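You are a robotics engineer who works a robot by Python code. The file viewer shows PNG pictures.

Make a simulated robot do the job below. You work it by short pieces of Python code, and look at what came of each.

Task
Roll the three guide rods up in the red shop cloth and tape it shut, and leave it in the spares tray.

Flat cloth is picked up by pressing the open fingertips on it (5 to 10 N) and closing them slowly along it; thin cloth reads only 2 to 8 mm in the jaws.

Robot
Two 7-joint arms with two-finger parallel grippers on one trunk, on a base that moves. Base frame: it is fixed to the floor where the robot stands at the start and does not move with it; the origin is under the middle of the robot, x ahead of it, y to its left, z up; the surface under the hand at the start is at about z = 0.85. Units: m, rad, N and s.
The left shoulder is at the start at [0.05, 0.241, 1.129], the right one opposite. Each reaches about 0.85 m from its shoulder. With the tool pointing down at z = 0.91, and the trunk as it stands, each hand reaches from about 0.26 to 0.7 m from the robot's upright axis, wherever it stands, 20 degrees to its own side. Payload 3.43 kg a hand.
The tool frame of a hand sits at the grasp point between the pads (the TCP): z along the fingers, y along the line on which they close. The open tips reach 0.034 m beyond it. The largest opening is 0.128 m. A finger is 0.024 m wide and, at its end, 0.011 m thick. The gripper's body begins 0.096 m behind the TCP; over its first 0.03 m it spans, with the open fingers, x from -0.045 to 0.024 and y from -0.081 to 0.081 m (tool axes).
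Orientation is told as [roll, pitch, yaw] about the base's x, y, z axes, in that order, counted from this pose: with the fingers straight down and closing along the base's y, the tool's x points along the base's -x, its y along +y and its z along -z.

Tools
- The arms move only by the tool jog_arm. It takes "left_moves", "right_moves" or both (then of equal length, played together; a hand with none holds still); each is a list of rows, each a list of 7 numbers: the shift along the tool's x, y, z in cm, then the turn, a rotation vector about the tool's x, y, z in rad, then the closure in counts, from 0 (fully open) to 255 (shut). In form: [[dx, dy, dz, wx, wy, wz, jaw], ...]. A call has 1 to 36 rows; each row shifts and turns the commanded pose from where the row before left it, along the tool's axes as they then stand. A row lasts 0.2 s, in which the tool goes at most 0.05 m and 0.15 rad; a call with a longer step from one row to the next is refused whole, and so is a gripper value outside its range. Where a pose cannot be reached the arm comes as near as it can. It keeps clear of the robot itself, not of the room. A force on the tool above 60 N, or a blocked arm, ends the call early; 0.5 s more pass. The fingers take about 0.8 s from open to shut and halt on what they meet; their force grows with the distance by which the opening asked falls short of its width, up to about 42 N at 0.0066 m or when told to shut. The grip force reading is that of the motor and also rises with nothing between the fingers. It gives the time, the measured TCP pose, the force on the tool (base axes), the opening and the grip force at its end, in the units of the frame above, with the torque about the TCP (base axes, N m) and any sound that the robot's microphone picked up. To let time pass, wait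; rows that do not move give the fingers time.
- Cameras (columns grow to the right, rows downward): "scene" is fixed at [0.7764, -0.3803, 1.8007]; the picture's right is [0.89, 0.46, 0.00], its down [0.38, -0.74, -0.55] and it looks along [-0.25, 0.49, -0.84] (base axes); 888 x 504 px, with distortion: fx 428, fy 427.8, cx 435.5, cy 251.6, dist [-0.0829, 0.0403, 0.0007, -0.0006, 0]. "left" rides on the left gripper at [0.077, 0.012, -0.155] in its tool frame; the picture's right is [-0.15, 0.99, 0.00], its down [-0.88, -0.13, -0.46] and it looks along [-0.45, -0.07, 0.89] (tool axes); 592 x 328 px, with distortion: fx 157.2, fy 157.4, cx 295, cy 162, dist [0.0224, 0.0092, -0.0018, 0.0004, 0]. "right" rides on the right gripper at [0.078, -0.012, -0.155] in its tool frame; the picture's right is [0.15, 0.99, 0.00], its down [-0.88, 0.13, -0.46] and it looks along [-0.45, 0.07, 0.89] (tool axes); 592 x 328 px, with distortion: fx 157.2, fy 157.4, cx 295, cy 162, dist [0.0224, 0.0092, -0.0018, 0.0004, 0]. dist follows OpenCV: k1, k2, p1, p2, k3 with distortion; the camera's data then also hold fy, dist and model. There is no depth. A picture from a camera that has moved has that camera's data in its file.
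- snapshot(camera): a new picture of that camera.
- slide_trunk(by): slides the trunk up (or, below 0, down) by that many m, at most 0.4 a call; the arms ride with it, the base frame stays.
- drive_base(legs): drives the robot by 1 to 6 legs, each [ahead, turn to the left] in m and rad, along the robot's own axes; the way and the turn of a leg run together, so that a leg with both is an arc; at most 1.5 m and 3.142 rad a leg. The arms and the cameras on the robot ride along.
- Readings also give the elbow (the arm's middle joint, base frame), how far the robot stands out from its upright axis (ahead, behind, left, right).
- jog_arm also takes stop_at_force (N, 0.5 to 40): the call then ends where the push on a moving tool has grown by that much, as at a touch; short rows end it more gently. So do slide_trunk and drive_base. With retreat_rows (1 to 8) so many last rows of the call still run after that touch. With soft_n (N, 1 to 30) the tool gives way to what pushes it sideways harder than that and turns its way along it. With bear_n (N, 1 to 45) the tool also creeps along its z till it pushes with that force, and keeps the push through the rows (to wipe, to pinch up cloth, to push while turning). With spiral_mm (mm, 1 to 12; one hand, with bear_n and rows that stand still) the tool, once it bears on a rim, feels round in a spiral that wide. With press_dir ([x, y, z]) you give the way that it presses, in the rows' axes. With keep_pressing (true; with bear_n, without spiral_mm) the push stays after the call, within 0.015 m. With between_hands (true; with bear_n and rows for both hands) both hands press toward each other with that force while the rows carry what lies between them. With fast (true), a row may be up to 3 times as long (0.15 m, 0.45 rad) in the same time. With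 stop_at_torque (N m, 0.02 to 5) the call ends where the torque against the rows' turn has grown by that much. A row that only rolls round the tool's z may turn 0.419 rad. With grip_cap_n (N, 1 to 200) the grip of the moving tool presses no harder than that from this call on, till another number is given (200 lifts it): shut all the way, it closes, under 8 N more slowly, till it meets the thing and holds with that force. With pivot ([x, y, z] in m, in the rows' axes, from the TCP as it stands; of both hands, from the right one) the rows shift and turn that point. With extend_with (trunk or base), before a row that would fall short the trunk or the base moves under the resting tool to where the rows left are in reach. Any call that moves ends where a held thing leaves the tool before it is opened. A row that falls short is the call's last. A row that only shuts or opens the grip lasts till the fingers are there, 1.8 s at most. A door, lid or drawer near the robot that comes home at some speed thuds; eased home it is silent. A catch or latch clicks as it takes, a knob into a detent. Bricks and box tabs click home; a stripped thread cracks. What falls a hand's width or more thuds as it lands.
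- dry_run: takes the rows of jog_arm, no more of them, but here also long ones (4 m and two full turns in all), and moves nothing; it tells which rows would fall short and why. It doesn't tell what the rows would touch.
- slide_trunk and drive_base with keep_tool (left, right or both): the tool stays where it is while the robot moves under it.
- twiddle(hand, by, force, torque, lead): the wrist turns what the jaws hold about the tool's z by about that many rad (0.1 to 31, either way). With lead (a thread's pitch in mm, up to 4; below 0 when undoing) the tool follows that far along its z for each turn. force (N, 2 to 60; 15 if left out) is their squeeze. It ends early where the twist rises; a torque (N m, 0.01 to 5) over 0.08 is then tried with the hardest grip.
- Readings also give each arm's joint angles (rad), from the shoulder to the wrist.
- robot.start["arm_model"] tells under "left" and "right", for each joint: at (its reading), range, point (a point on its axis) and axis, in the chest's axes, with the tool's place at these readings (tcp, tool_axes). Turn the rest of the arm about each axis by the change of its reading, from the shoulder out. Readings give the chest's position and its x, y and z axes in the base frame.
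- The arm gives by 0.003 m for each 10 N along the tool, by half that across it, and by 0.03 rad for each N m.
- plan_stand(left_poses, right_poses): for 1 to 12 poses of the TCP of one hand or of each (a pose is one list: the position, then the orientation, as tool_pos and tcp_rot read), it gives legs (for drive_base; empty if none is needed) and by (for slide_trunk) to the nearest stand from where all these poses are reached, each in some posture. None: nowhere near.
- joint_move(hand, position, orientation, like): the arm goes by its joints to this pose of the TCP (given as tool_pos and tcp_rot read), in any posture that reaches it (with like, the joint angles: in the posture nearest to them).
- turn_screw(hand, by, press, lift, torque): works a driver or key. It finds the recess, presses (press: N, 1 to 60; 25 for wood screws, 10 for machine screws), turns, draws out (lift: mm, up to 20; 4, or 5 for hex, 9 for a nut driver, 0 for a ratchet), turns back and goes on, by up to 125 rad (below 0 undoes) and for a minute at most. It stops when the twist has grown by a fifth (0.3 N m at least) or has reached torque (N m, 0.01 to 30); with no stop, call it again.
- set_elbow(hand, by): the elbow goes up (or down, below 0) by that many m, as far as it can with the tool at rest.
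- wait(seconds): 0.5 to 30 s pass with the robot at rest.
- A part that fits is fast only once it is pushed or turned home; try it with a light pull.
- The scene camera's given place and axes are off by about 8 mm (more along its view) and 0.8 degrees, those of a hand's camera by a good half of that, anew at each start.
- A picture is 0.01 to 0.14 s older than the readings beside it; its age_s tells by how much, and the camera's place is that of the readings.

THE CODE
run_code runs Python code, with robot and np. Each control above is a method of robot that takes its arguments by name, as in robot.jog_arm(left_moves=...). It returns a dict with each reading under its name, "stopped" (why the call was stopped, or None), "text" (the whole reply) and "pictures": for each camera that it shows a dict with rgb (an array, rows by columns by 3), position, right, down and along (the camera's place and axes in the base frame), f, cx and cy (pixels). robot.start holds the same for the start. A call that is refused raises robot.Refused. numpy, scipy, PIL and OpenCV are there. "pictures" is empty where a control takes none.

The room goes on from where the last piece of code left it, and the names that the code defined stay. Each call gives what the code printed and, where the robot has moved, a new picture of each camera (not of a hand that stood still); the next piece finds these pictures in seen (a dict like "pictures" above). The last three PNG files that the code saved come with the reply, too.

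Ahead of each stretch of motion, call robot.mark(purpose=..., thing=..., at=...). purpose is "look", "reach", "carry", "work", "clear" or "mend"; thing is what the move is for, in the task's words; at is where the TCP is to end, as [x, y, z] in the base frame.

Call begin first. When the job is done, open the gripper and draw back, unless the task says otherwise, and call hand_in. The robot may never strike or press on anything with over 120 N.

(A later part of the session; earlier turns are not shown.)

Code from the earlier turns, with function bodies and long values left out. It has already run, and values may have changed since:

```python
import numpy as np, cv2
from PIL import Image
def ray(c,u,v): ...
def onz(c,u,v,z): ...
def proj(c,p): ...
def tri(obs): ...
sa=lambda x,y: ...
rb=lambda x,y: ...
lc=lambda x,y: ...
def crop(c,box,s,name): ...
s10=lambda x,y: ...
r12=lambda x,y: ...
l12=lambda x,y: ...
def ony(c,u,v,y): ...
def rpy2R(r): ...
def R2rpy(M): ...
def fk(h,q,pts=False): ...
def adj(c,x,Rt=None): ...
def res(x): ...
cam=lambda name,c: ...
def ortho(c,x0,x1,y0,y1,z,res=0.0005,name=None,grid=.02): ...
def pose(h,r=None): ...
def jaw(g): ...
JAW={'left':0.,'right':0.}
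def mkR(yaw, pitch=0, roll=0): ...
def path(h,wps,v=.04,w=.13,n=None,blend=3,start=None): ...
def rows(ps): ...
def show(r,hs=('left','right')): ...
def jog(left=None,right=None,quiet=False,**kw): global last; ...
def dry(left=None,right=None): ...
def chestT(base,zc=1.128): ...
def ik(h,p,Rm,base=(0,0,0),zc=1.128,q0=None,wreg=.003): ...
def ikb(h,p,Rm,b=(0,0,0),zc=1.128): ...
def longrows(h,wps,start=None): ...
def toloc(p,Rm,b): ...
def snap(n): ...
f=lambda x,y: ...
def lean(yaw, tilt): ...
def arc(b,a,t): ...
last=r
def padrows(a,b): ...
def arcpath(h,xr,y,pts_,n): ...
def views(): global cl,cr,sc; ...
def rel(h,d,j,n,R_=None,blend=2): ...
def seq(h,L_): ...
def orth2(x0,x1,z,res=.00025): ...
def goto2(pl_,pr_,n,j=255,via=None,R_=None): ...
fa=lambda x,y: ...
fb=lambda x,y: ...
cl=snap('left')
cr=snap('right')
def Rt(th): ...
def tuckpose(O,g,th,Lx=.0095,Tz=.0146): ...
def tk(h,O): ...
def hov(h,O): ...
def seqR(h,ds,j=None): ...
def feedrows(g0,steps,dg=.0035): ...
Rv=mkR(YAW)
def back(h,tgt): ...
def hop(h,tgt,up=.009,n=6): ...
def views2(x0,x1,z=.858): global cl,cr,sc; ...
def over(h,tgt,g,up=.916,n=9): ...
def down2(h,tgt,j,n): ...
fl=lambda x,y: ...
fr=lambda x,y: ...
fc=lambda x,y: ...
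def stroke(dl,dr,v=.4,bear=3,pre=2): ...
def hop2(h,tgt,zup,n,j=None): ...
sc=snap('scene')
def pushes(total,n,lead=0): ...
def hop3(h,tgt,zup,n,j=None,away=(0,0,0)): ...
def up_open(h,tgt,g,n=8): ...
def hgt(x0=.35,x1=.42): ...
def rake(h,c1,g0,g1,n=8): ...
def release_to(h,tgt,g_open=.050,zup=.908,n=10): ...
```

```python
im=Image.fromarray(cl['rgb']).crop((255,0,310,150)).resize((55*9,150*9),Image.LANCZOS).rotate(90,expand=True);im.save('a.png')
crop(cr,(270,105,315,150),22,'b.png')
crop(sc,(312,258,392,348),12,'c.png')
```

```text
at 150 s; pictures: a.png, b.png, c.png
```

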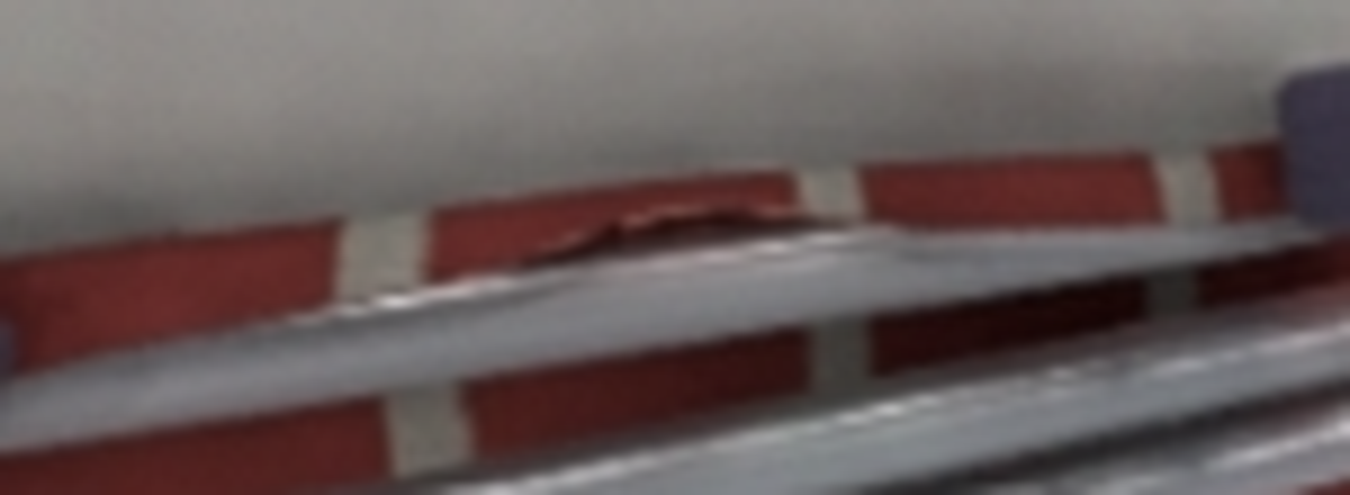

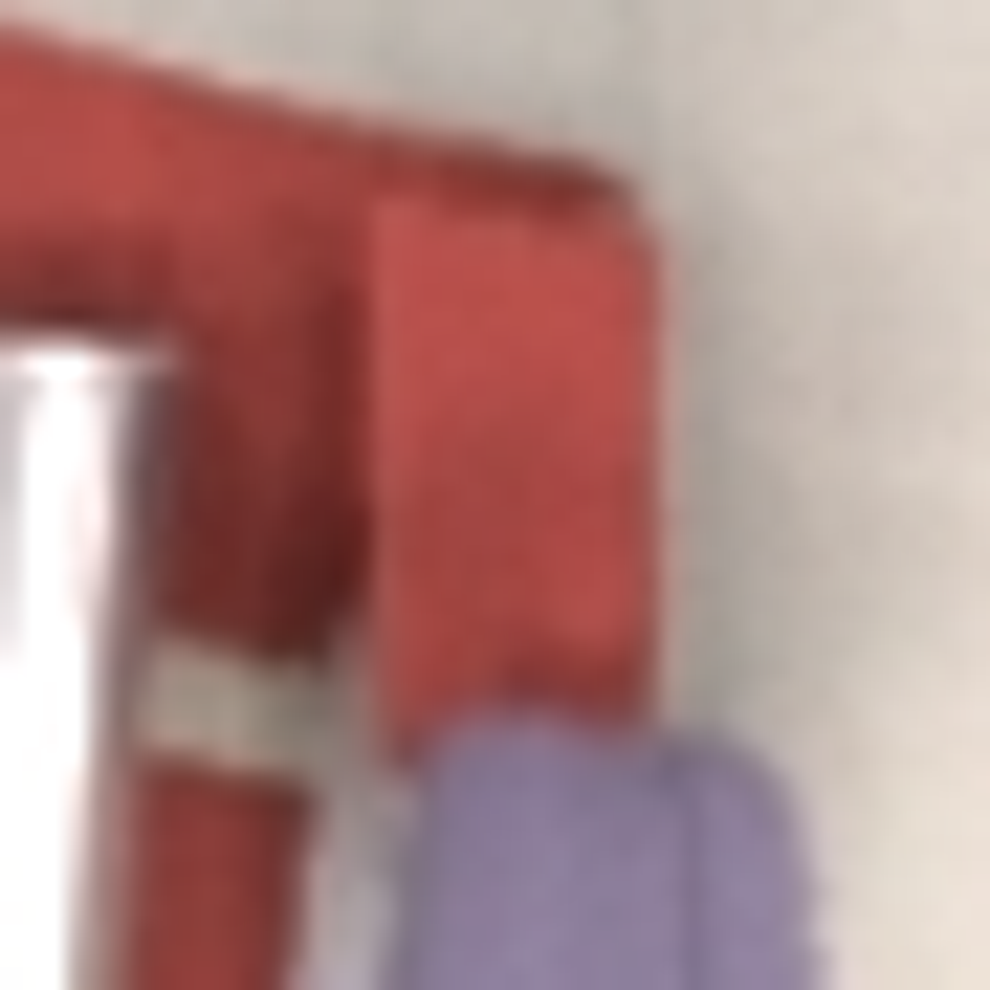

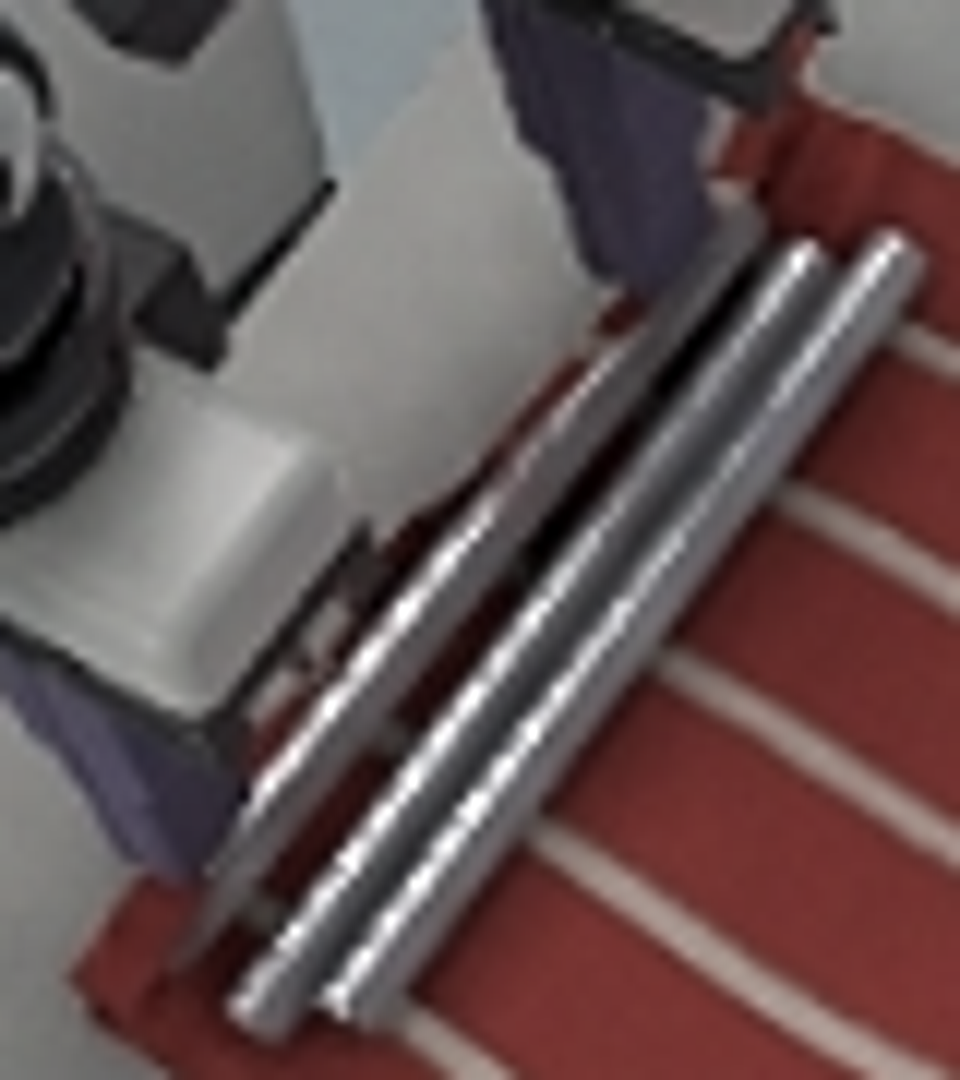

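```python
robot.mark(purpose="work",thing="roll the red shop cloth over the three guide rods",at=[.43,.022,.9])
r=stroke(.030,.035,v=.35,pre=0)
views2(.34,.47)
```

```text
t 152.6 stopped: None
  left [0.3932, 0.0231, 0.8989] [ 0.1  0.  87.8] F [0.5, 0.9, 2.7] M [-0.02, -0.01, -0.01] gap 0.0001 gf 29.0 q [1.524, 0.454, -1.48, 1.841, -1.593, 1.649, -0.075]
  right [0.3849, -0.1318, 0.8995] [ 0.   0.2 87.4] F [-1.3, -0.2, 2.5] M [0.0, 0.0, 0.01] gap 0.0 gf 28.7 q [1.993, 0.405, -2.046, 1.806, -1.241, 1.211, 2.712]
   left joints allow a turn about the tool's z of: [2.793, -2.967] | right joints allow a turn about the tool's z of: [0.524, -5.76]
at 153 s; pictures: scene, right, left, a.png, c.png, d.png
```

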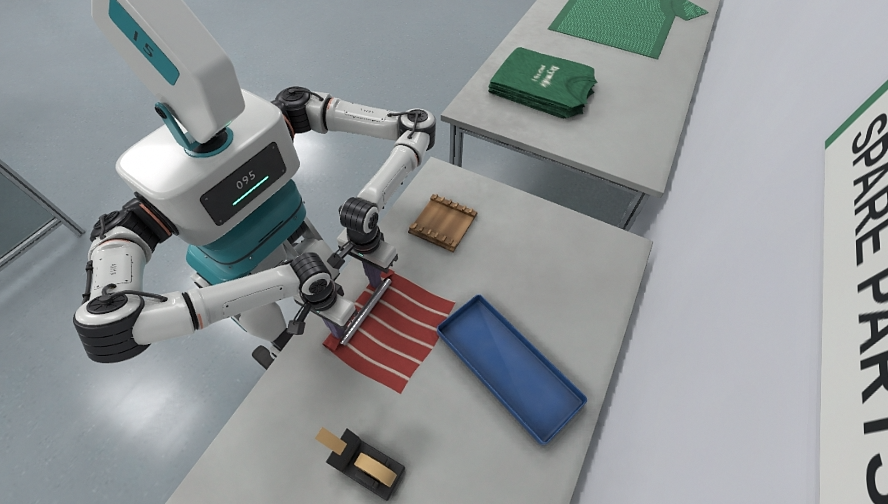

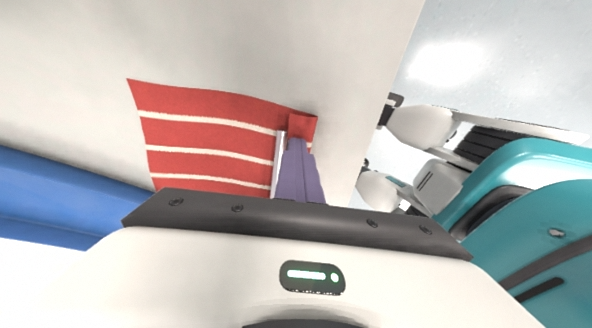

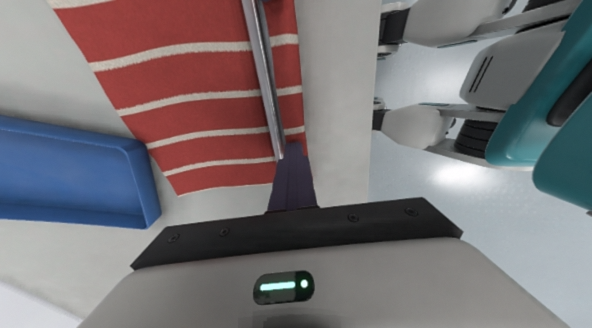

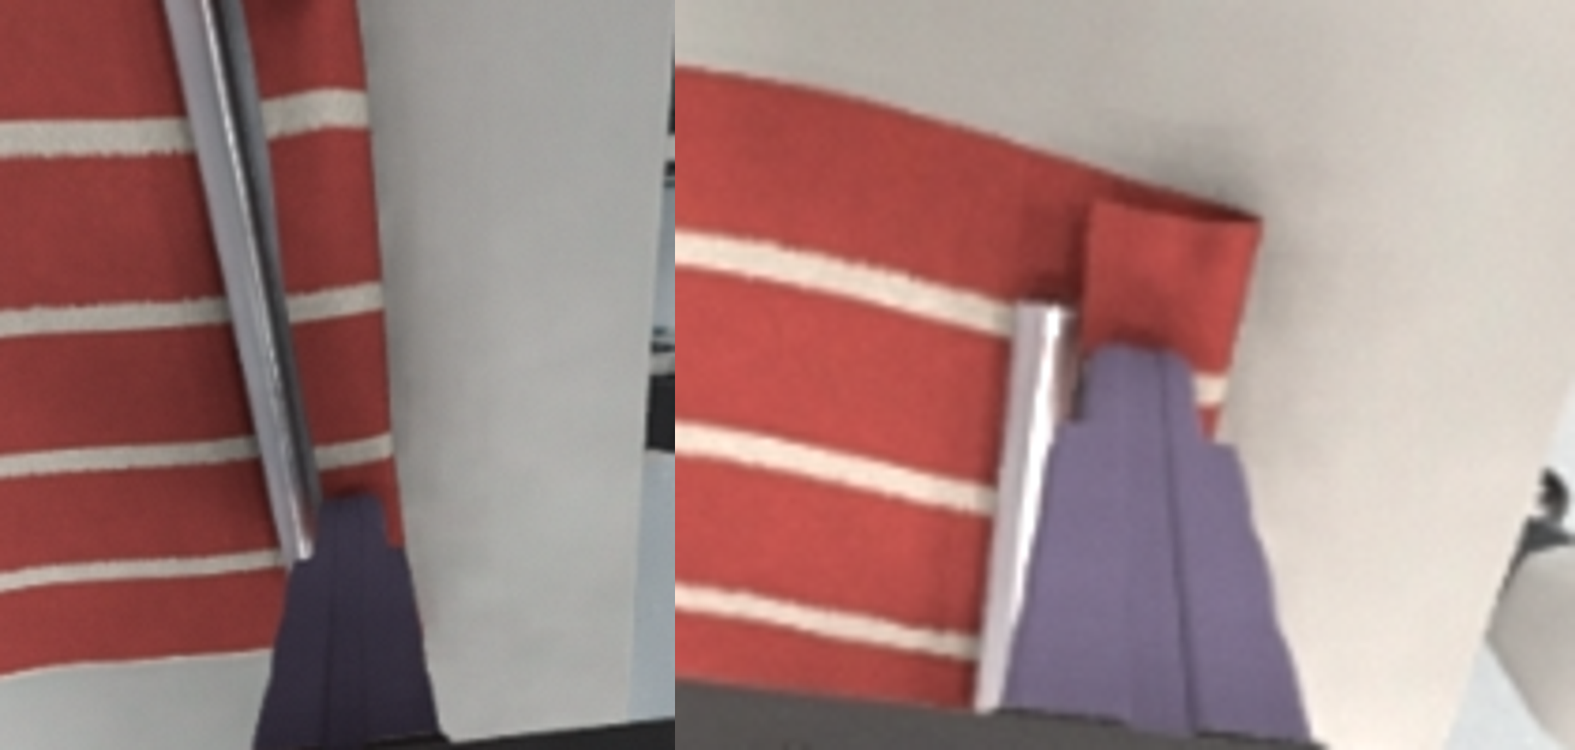

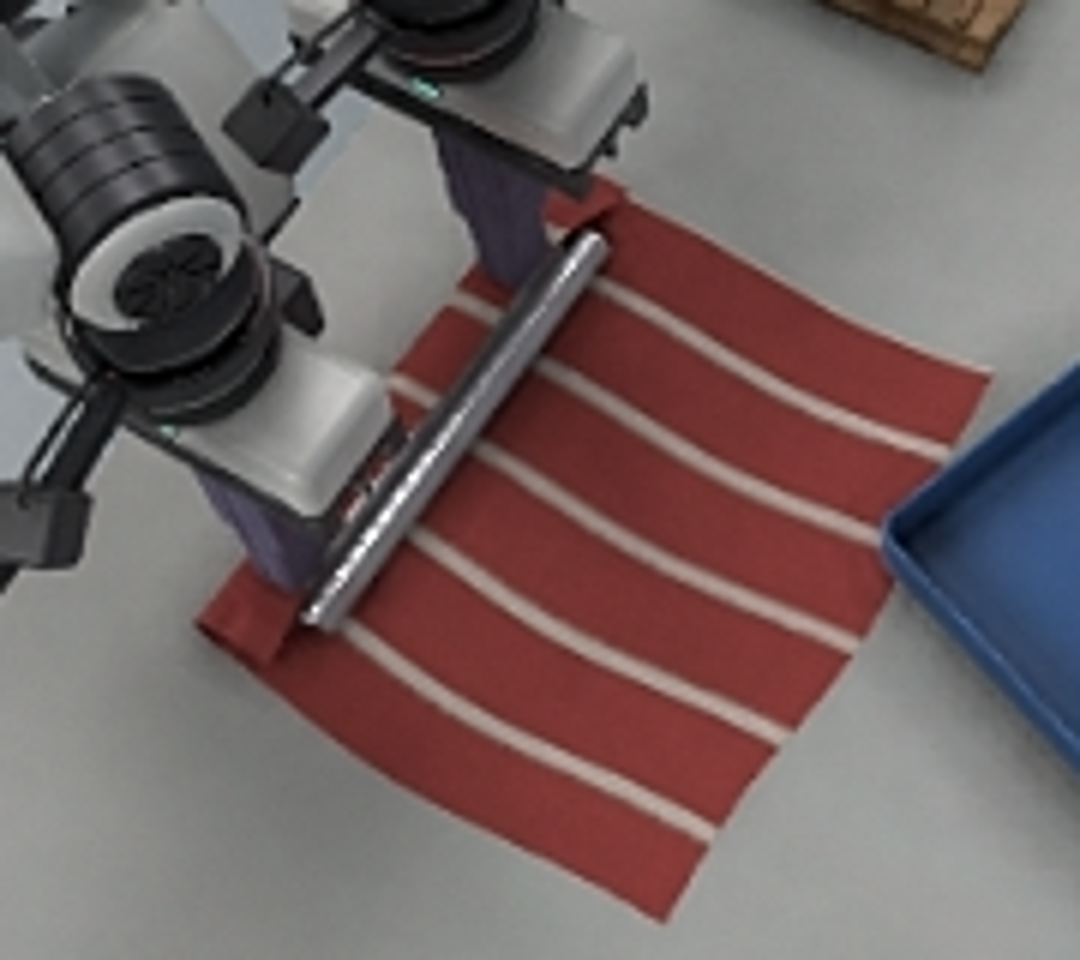

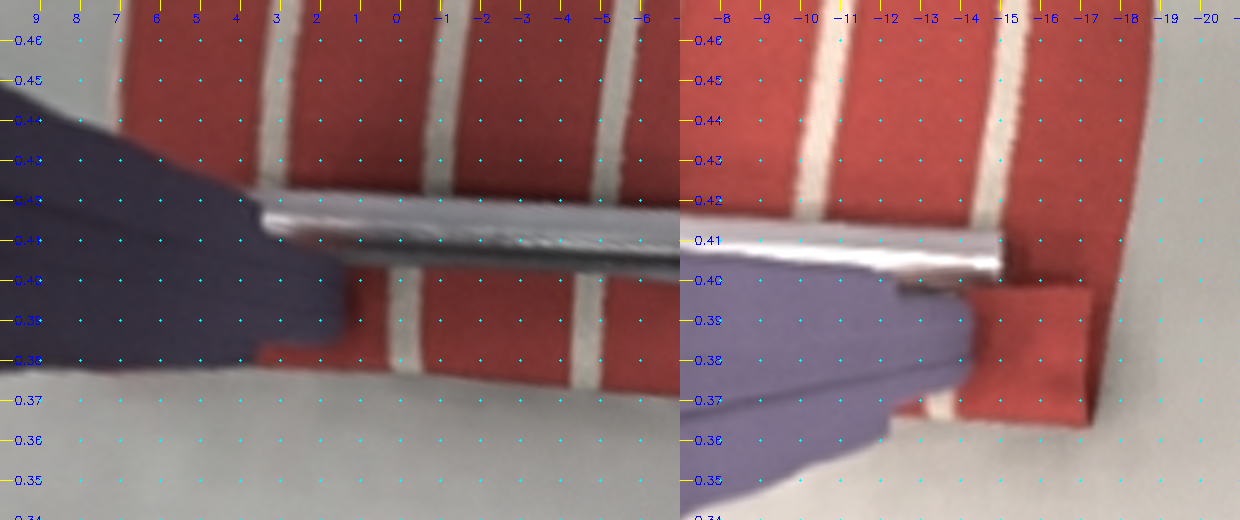

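```python
print(pose('left'),pose('right'))
views2(0.33,0.5,0.864)
```

```text
(array([0.3932, 0.0231, 0.8989]), array([[-0.0378, -0.9993, -0.001 ],
       [-0.9993,  0.0378,  0.    ],
       [-0.    ,  0.001 , -1.    ]])) (array([ 0.3849, -0.1318,  0.8995]), array([[-0.0448, -0.999 , -0.0001],
       [-0.999 ,  0.0448, -0.003 ],
       [ 0.003 ,  0.    , -1.    ]]))
at 153 s; pictures: a.png, c.png, d.png
```

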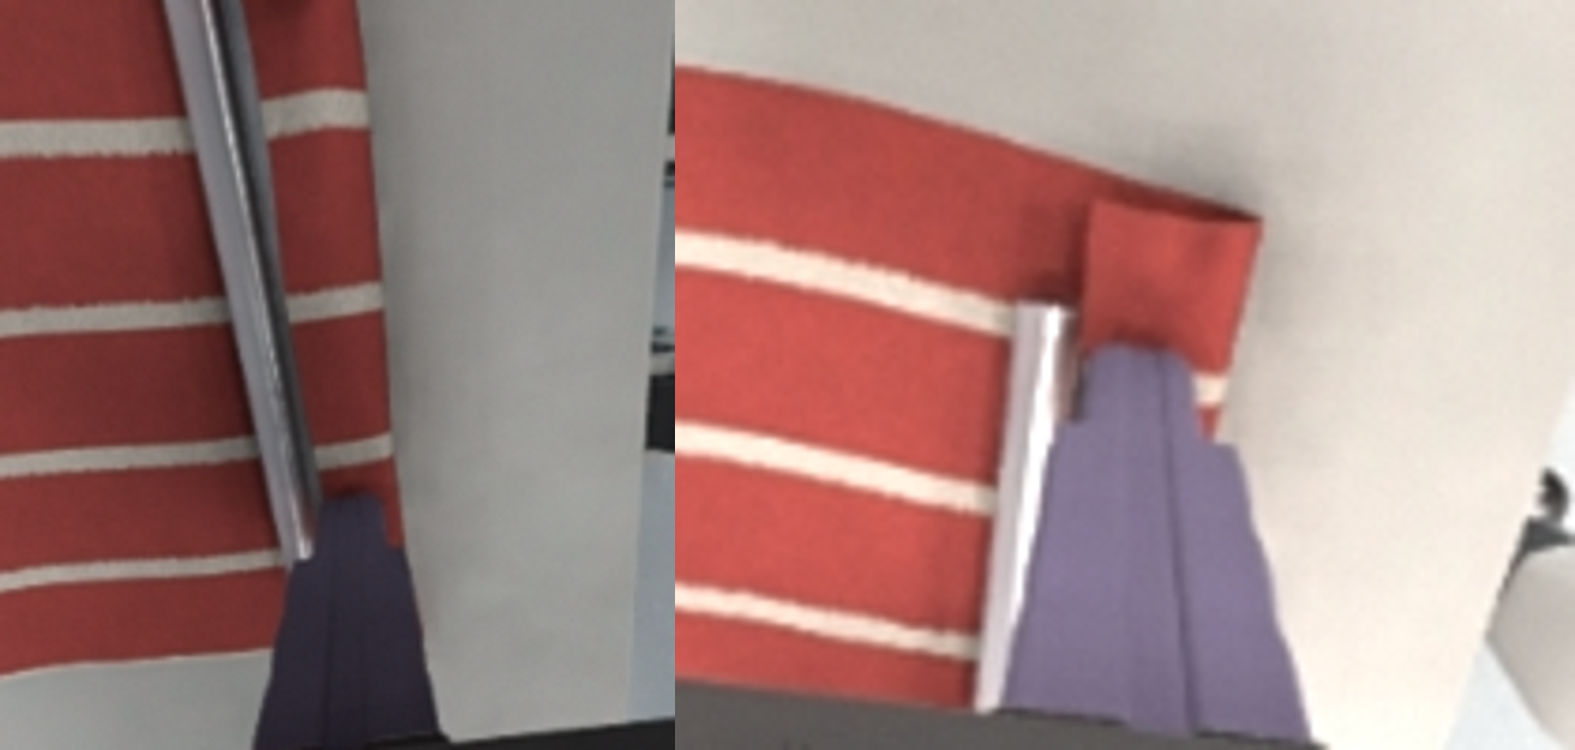

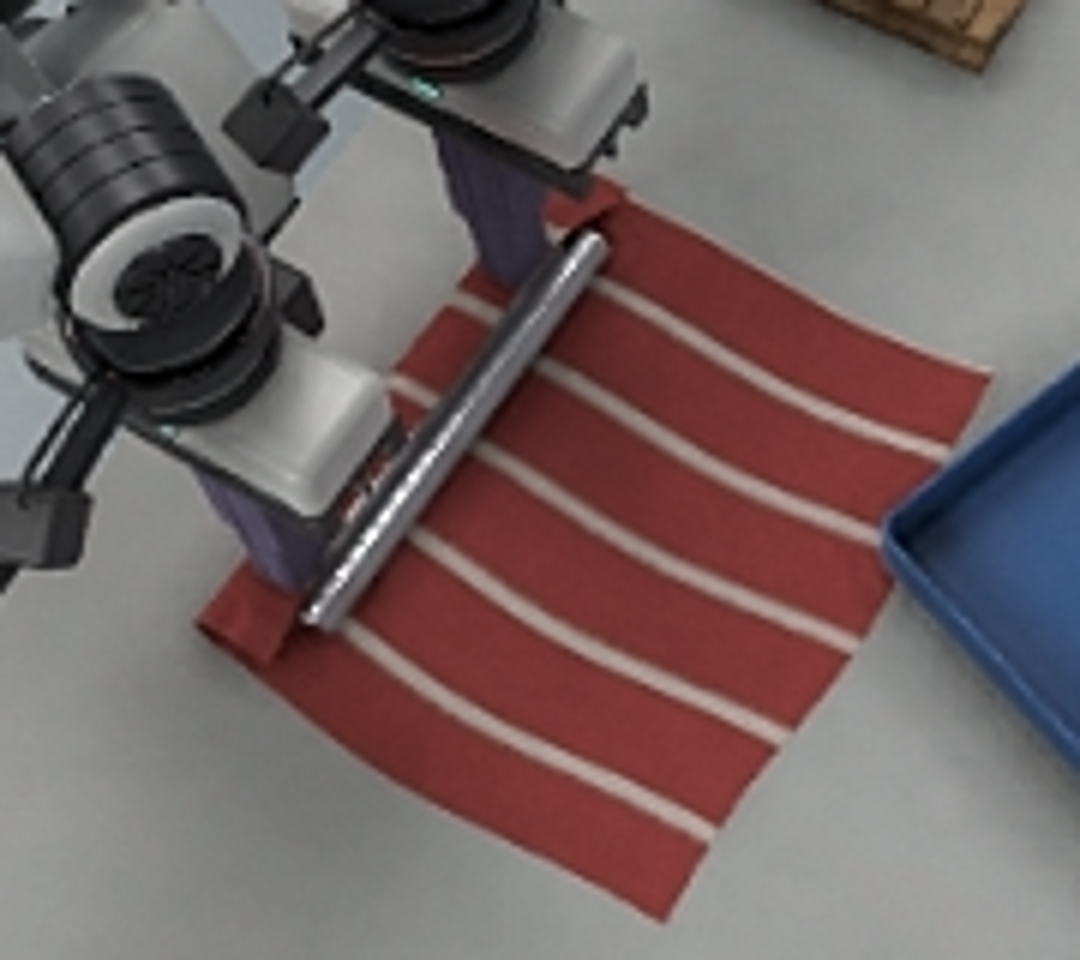

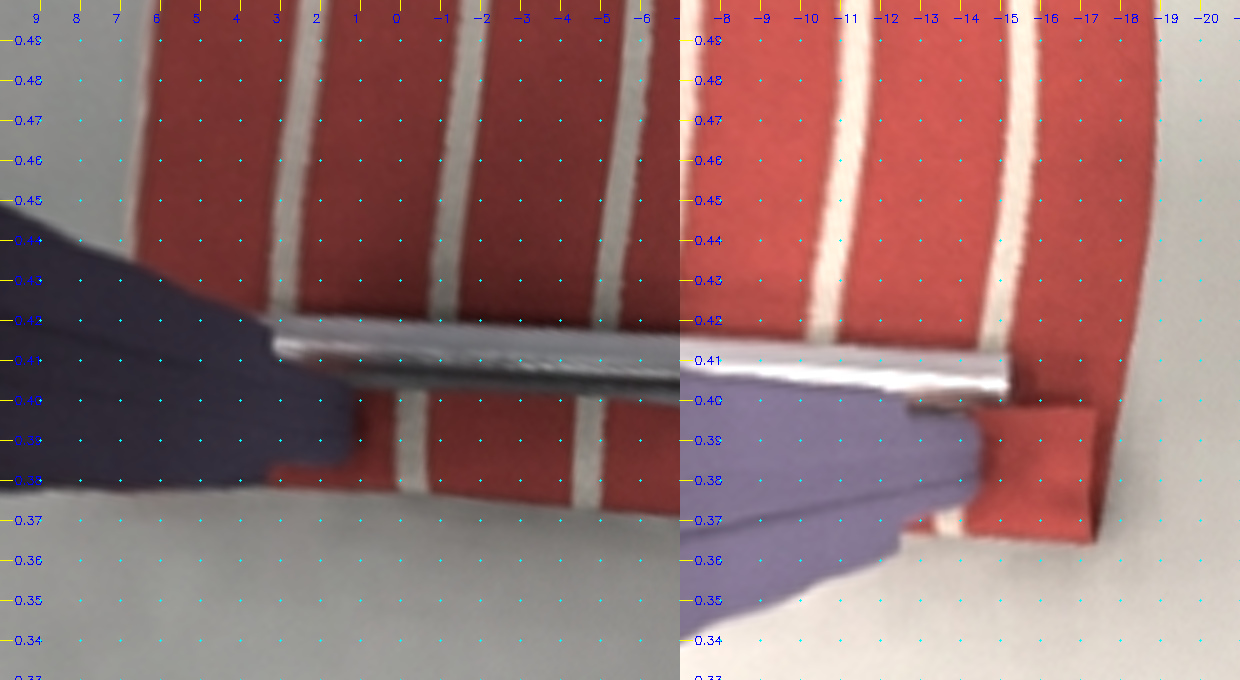

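```python
for nm,px in dict(far_left=(990,375),far_right=(667,922),tray=(885,540),near_r=(198,622),near_l=(625,190)).items():
    print(nm,np.round(onz(sc,(290+px[0]/6,240+px[1]/6),.8505),4))
robot.mark(purpose='work',thing='roll the red shop cloth over the three guide rods',at=[0.415,0.022,0.899])
r=stroke(.023,.023,v=.4,bear=3,pre=1)
views2(0.35,0.5,0.864)
```

```text
Traceback (most recent call last):
  File "code62", line 2, in <module>
    print(nm,np.round(onz(sc,(290+px[0]/6,240+px[1]/6),.8505),4))
                      ~~~^^^^^^^^^^^^^^^^^^^^^^^^^^^^^^^^^^^^
TypeError: onz() missing 1 required positional argument: 'z'
at 153 s; pictures: none, as the robot has not moved
```

```python
for nm,px in dict(far_left=(990,375),far_right=(667,922),tray=(885,540),near_r=(198,622),near_l=(625,190)).items():
    print(nm,np.round(onz(sc,290+px[0]/6-.5,240+px[1]/6-.5,.8505),4))
robot.mark(purpose='work',thing='roll the red shop cloth over the three guide rods',at=[0.415,0.022,0.899])
r=stroke(.024,.024,v=.4,bear=3,pre=1)
views2(0.35,0.5,0.864)
```

```text
far_left [0.5876 0.0728 0.8505]
far_right [ 0.5796 -0.1838  0.8505]
tray [ 0.5822 -0.0123  0.8505]
near_r [ 0.3574 -0.1664  0.8505]
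near_l [0.4078 0.0822 0.8505]
t 154.7 stopped: None
  left [0.4183, 0.0219, 0.8998] [ 0.1  0.  87.8] F [-0.3, -0.1, 3.8] M [-0.01, 0.02, -0.02] gap 0.0001 gf 28.3 q [1.525, 0.44, -1.48, 1.747, -1.599, 1.648, -0.155]
  right [0.4108, -0.1333, 0.8997] [-0.1  0.2 87.4] F [0.8, 0.4, 2.5] M [0.01, -0.03, 0.02] gap 0.0 gf 28.0 q [1.965, 0.377, -2.037, 1.702, -1.229, 1.232, 2.644]
   left joints allow a turn about the tool's z of: [2.793, -3.142] | right joints allow a turn about the tool's z of: [0.698, -5.585]
at 155 s; pictures: scene, right, left, a.png, c.png, d.png
```

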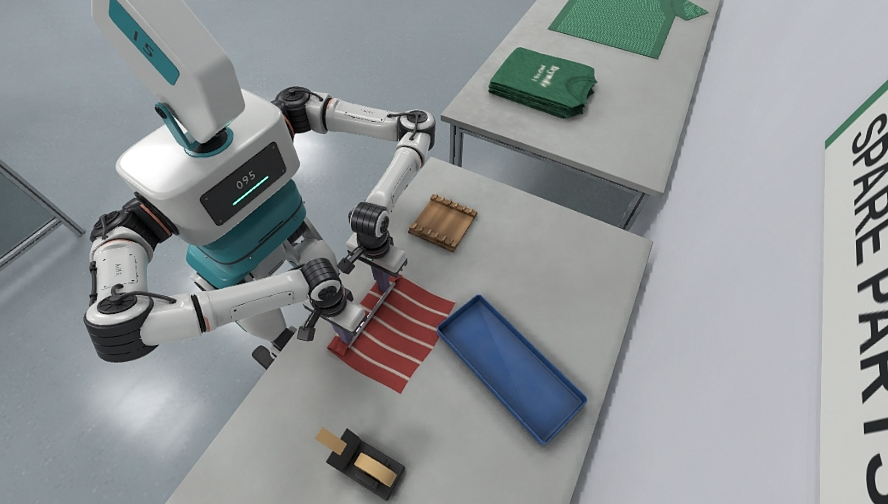

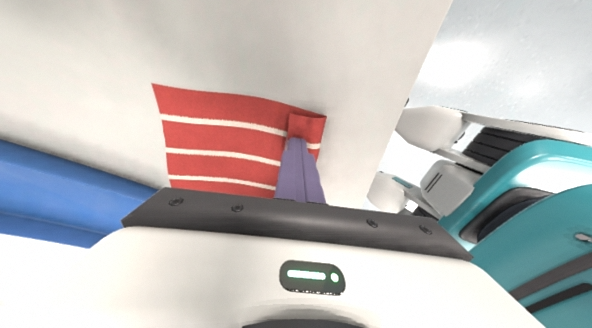

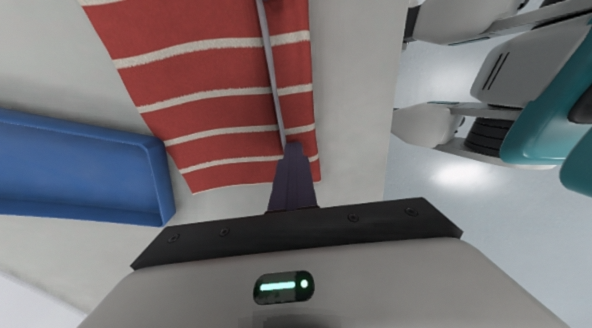

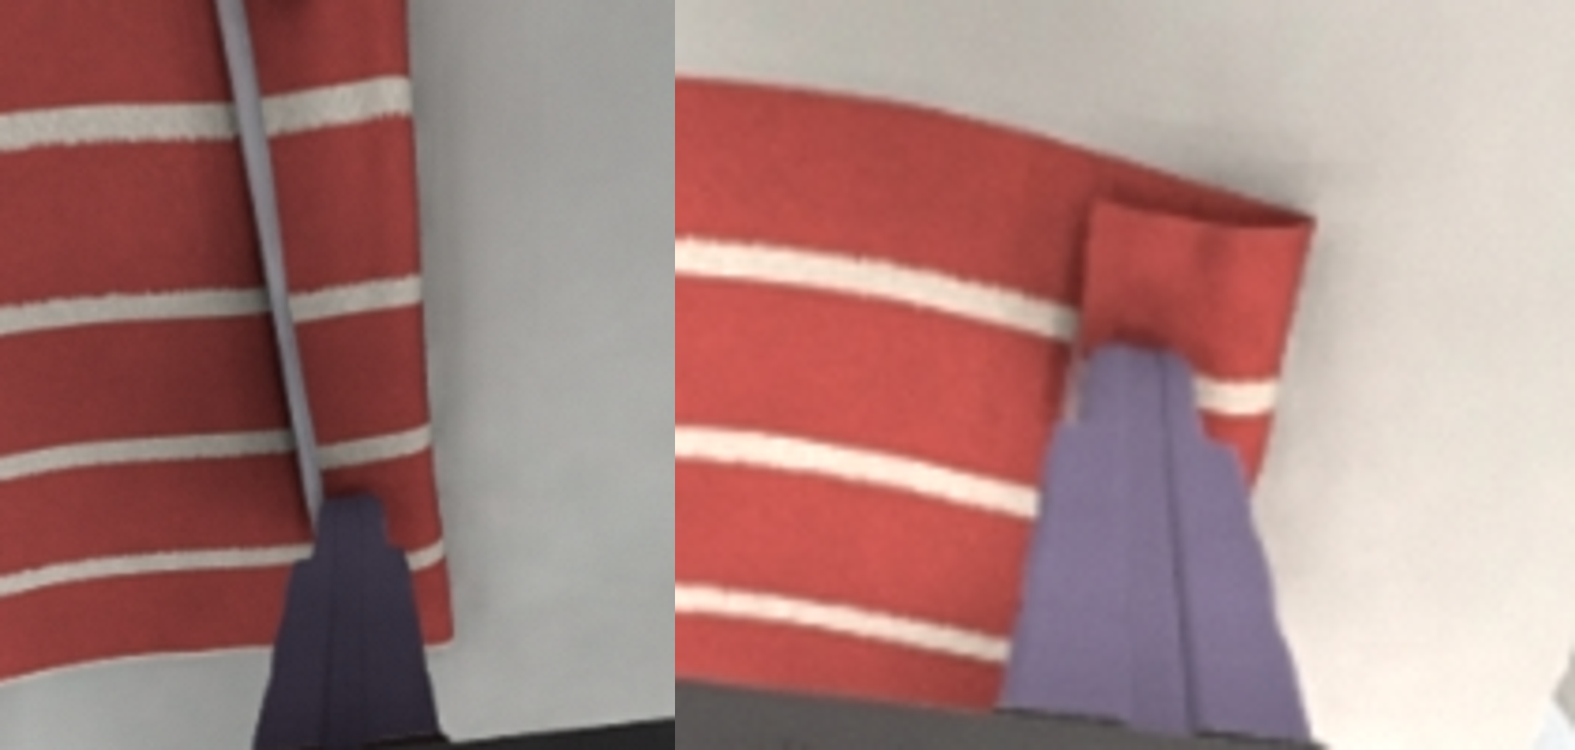

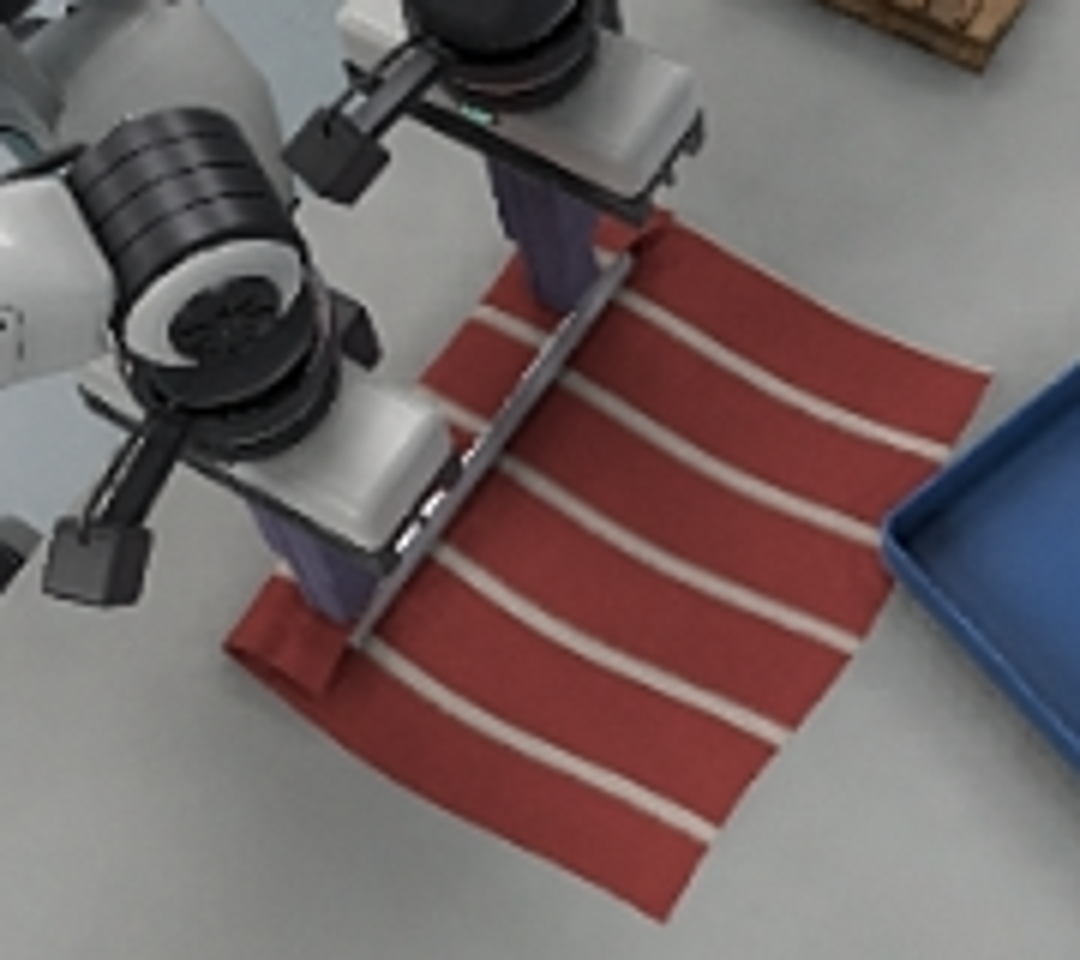

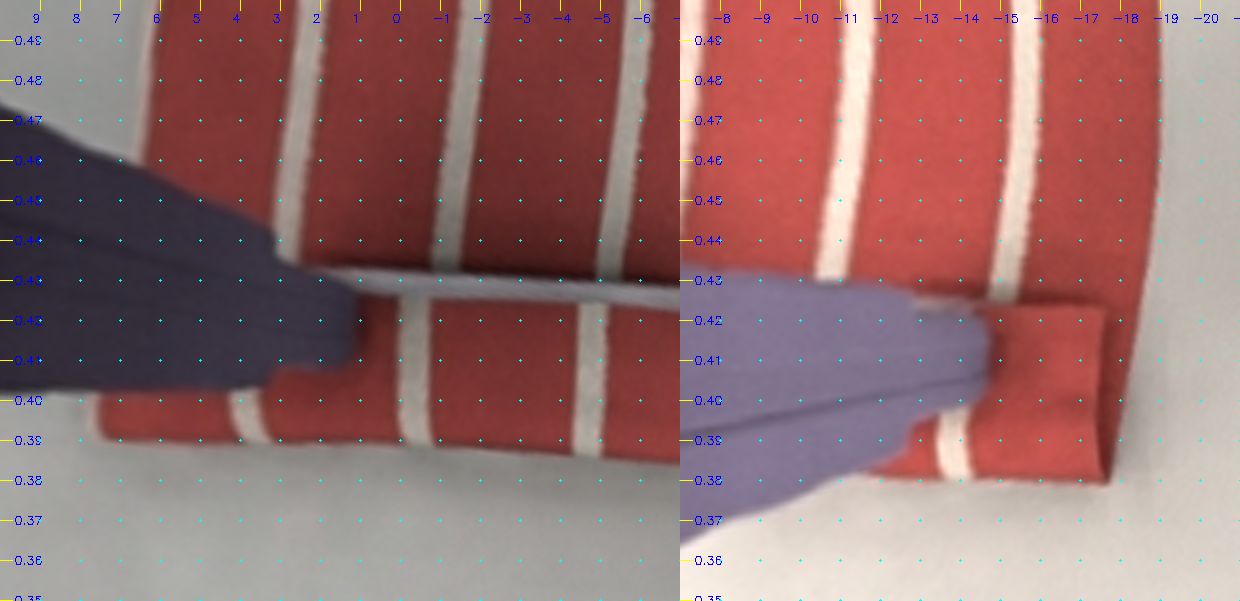

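```python
print('far-left',onz(cl,191,192,.8505),'far-right',onz(cr,153,84,.8505))
ortho(cl,.52,.64,-.12,.10,.8505,.00025,'b.png',.01)
dry(left=longrows('left',[((.42,.022,.915),Rv,None),((.565,.03,.915),Rv,None),((.565,.03,.884),Rv,None),((.52,.03,.97),Rv,None),((.42,.03,1.0),Rv,None),((.32,.035,.93),Rv,None),((.31,.035,.895),Rv,None)]),
    right=longrows('right',[((.41,-.133,.915),Rv,None),((.56,-.14,.915),Rv,None),((.56,-.14,.884),Rv,None),((.515,-.14,.97),Rv,None),((.415,-.14,1.0),Rv,None),((.313,-.135,.93),Rv,None),((.303,-.135,.895),Rv,None)]))
print(last['text'])
```

```text
far-left [0.5935 0.0686 0.8505] far-right [ 0.5812 -0.1874  0.8505]
every row is in reach
t: 154.7
left_tool_pos: [0.4183, 0.0219, 0.8998]
left_tcp_rot: [0.001, 0.0, 1.533]
left_force: [-0.3, -0.1, 3.8]
left_moment: [-0.01, 0.02, -0.02]
left_finger_gap: 0.0001
left_gripper_force: 28.3
left_joint angles: [1.525, 0.44, -1.48, 1.747, -1.599, 1.648, -0.155]
left_elbow: [0.3627, 0.3194, 1.1108]
right_tool_pos: [0.4108, -0.1333, 0.8997]
right_tcp_rot: [-0.002, 0.003, 1.526]
right_force: [0.8, 0.4, 2.5]
right_moment: [0.01, -0.03, 0.02]
right_finger_gap: 0.0
right_gripper_force: 28.0
right_joint angles: [1.965, 0.377, -2.037, 1.702, -1.229, 1.232, 2.644]
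right_elbow: [0.2458, -0.3678, 1.2272]
left joints allow a turn about the tool's z of: [2.793, -3.142]
right joints allow a turn about the tool's z of: [0.698, -5.585]
trunk travel left (down, up): [-0.295, 0.106]
robot x, y, heading: [-0.0247, 0.0145, -0.148]
stands out: [0.519, 0.28, 0.413, 0.406]
chest position: [-0.0242, 0.0155, 1.1239]
chest axes: [[0.9888, -0.1493, 0.0004], [0.1493, 0.9888, 0.0], [-0.0004, 0.0001, 1.0]]
at 155 s; pictures: scene, b.png
```

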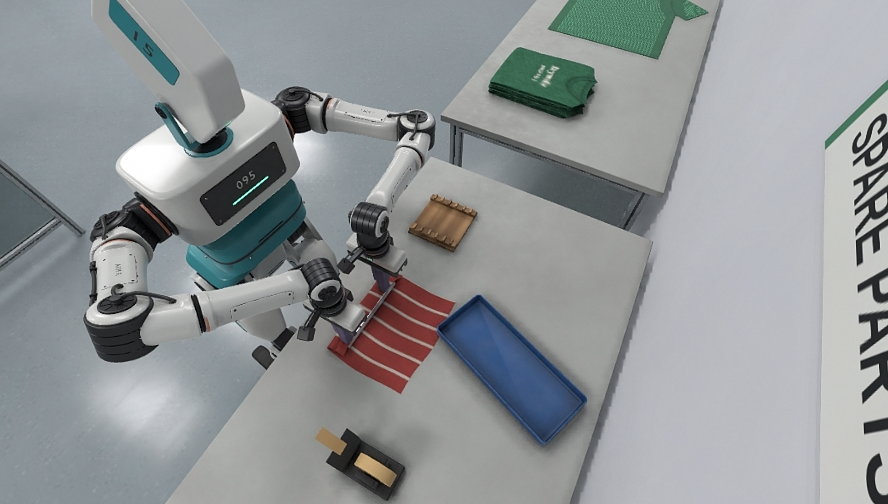

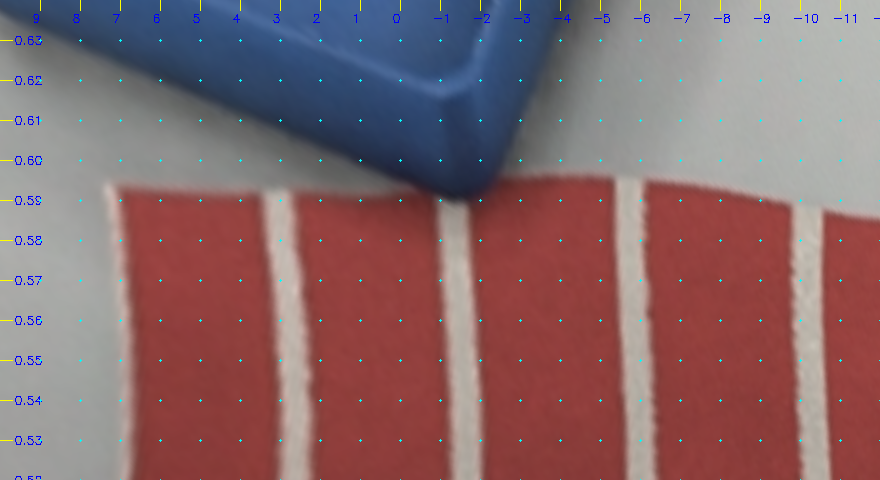

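```python
robot.mark(purpose='reach',thing='far edge of the red shop cloth',at=[0.565,0.035,0.884])
ds=[(0,0,.002),(0,0,.003),(.001,0,.004),(.002,0,.003)]
r=jog(left=seqR('left',ds),right=seqR('right',ds))
views2(0.35,0.5,0.864)
```

```text
t 156.2 stopped: None
  left [0.4217, 0.022, 0.9104] [ 0.2  0.  87.8] F [-0.3, 0.2, 0.1] M [0.0, 0.01, -0.03] gap 0.0001 gf 28.8 q [1.543, 0.438, -1.468, 1.735, -1.58, 1.665, -0.164]
  right [0.4134, -0.1326, 0.9088] [ 0.   0.1 87.4] F [-0.5, -0.6, -0.8] M [-0.02, -0.03, 0.0] gap 0.0 gf 28.9 q [1.977, 0.377, -2.025, 1.688, -1.213, 1.253, 2.63]
   left joints allow a turn about the tool's z of: [2.793, -3.142] | right joints allow a turn about the tool's z of: [0.698, -5.585]
at 156 s; pictures: scene, right, left, a.png, c.png, d.png
```

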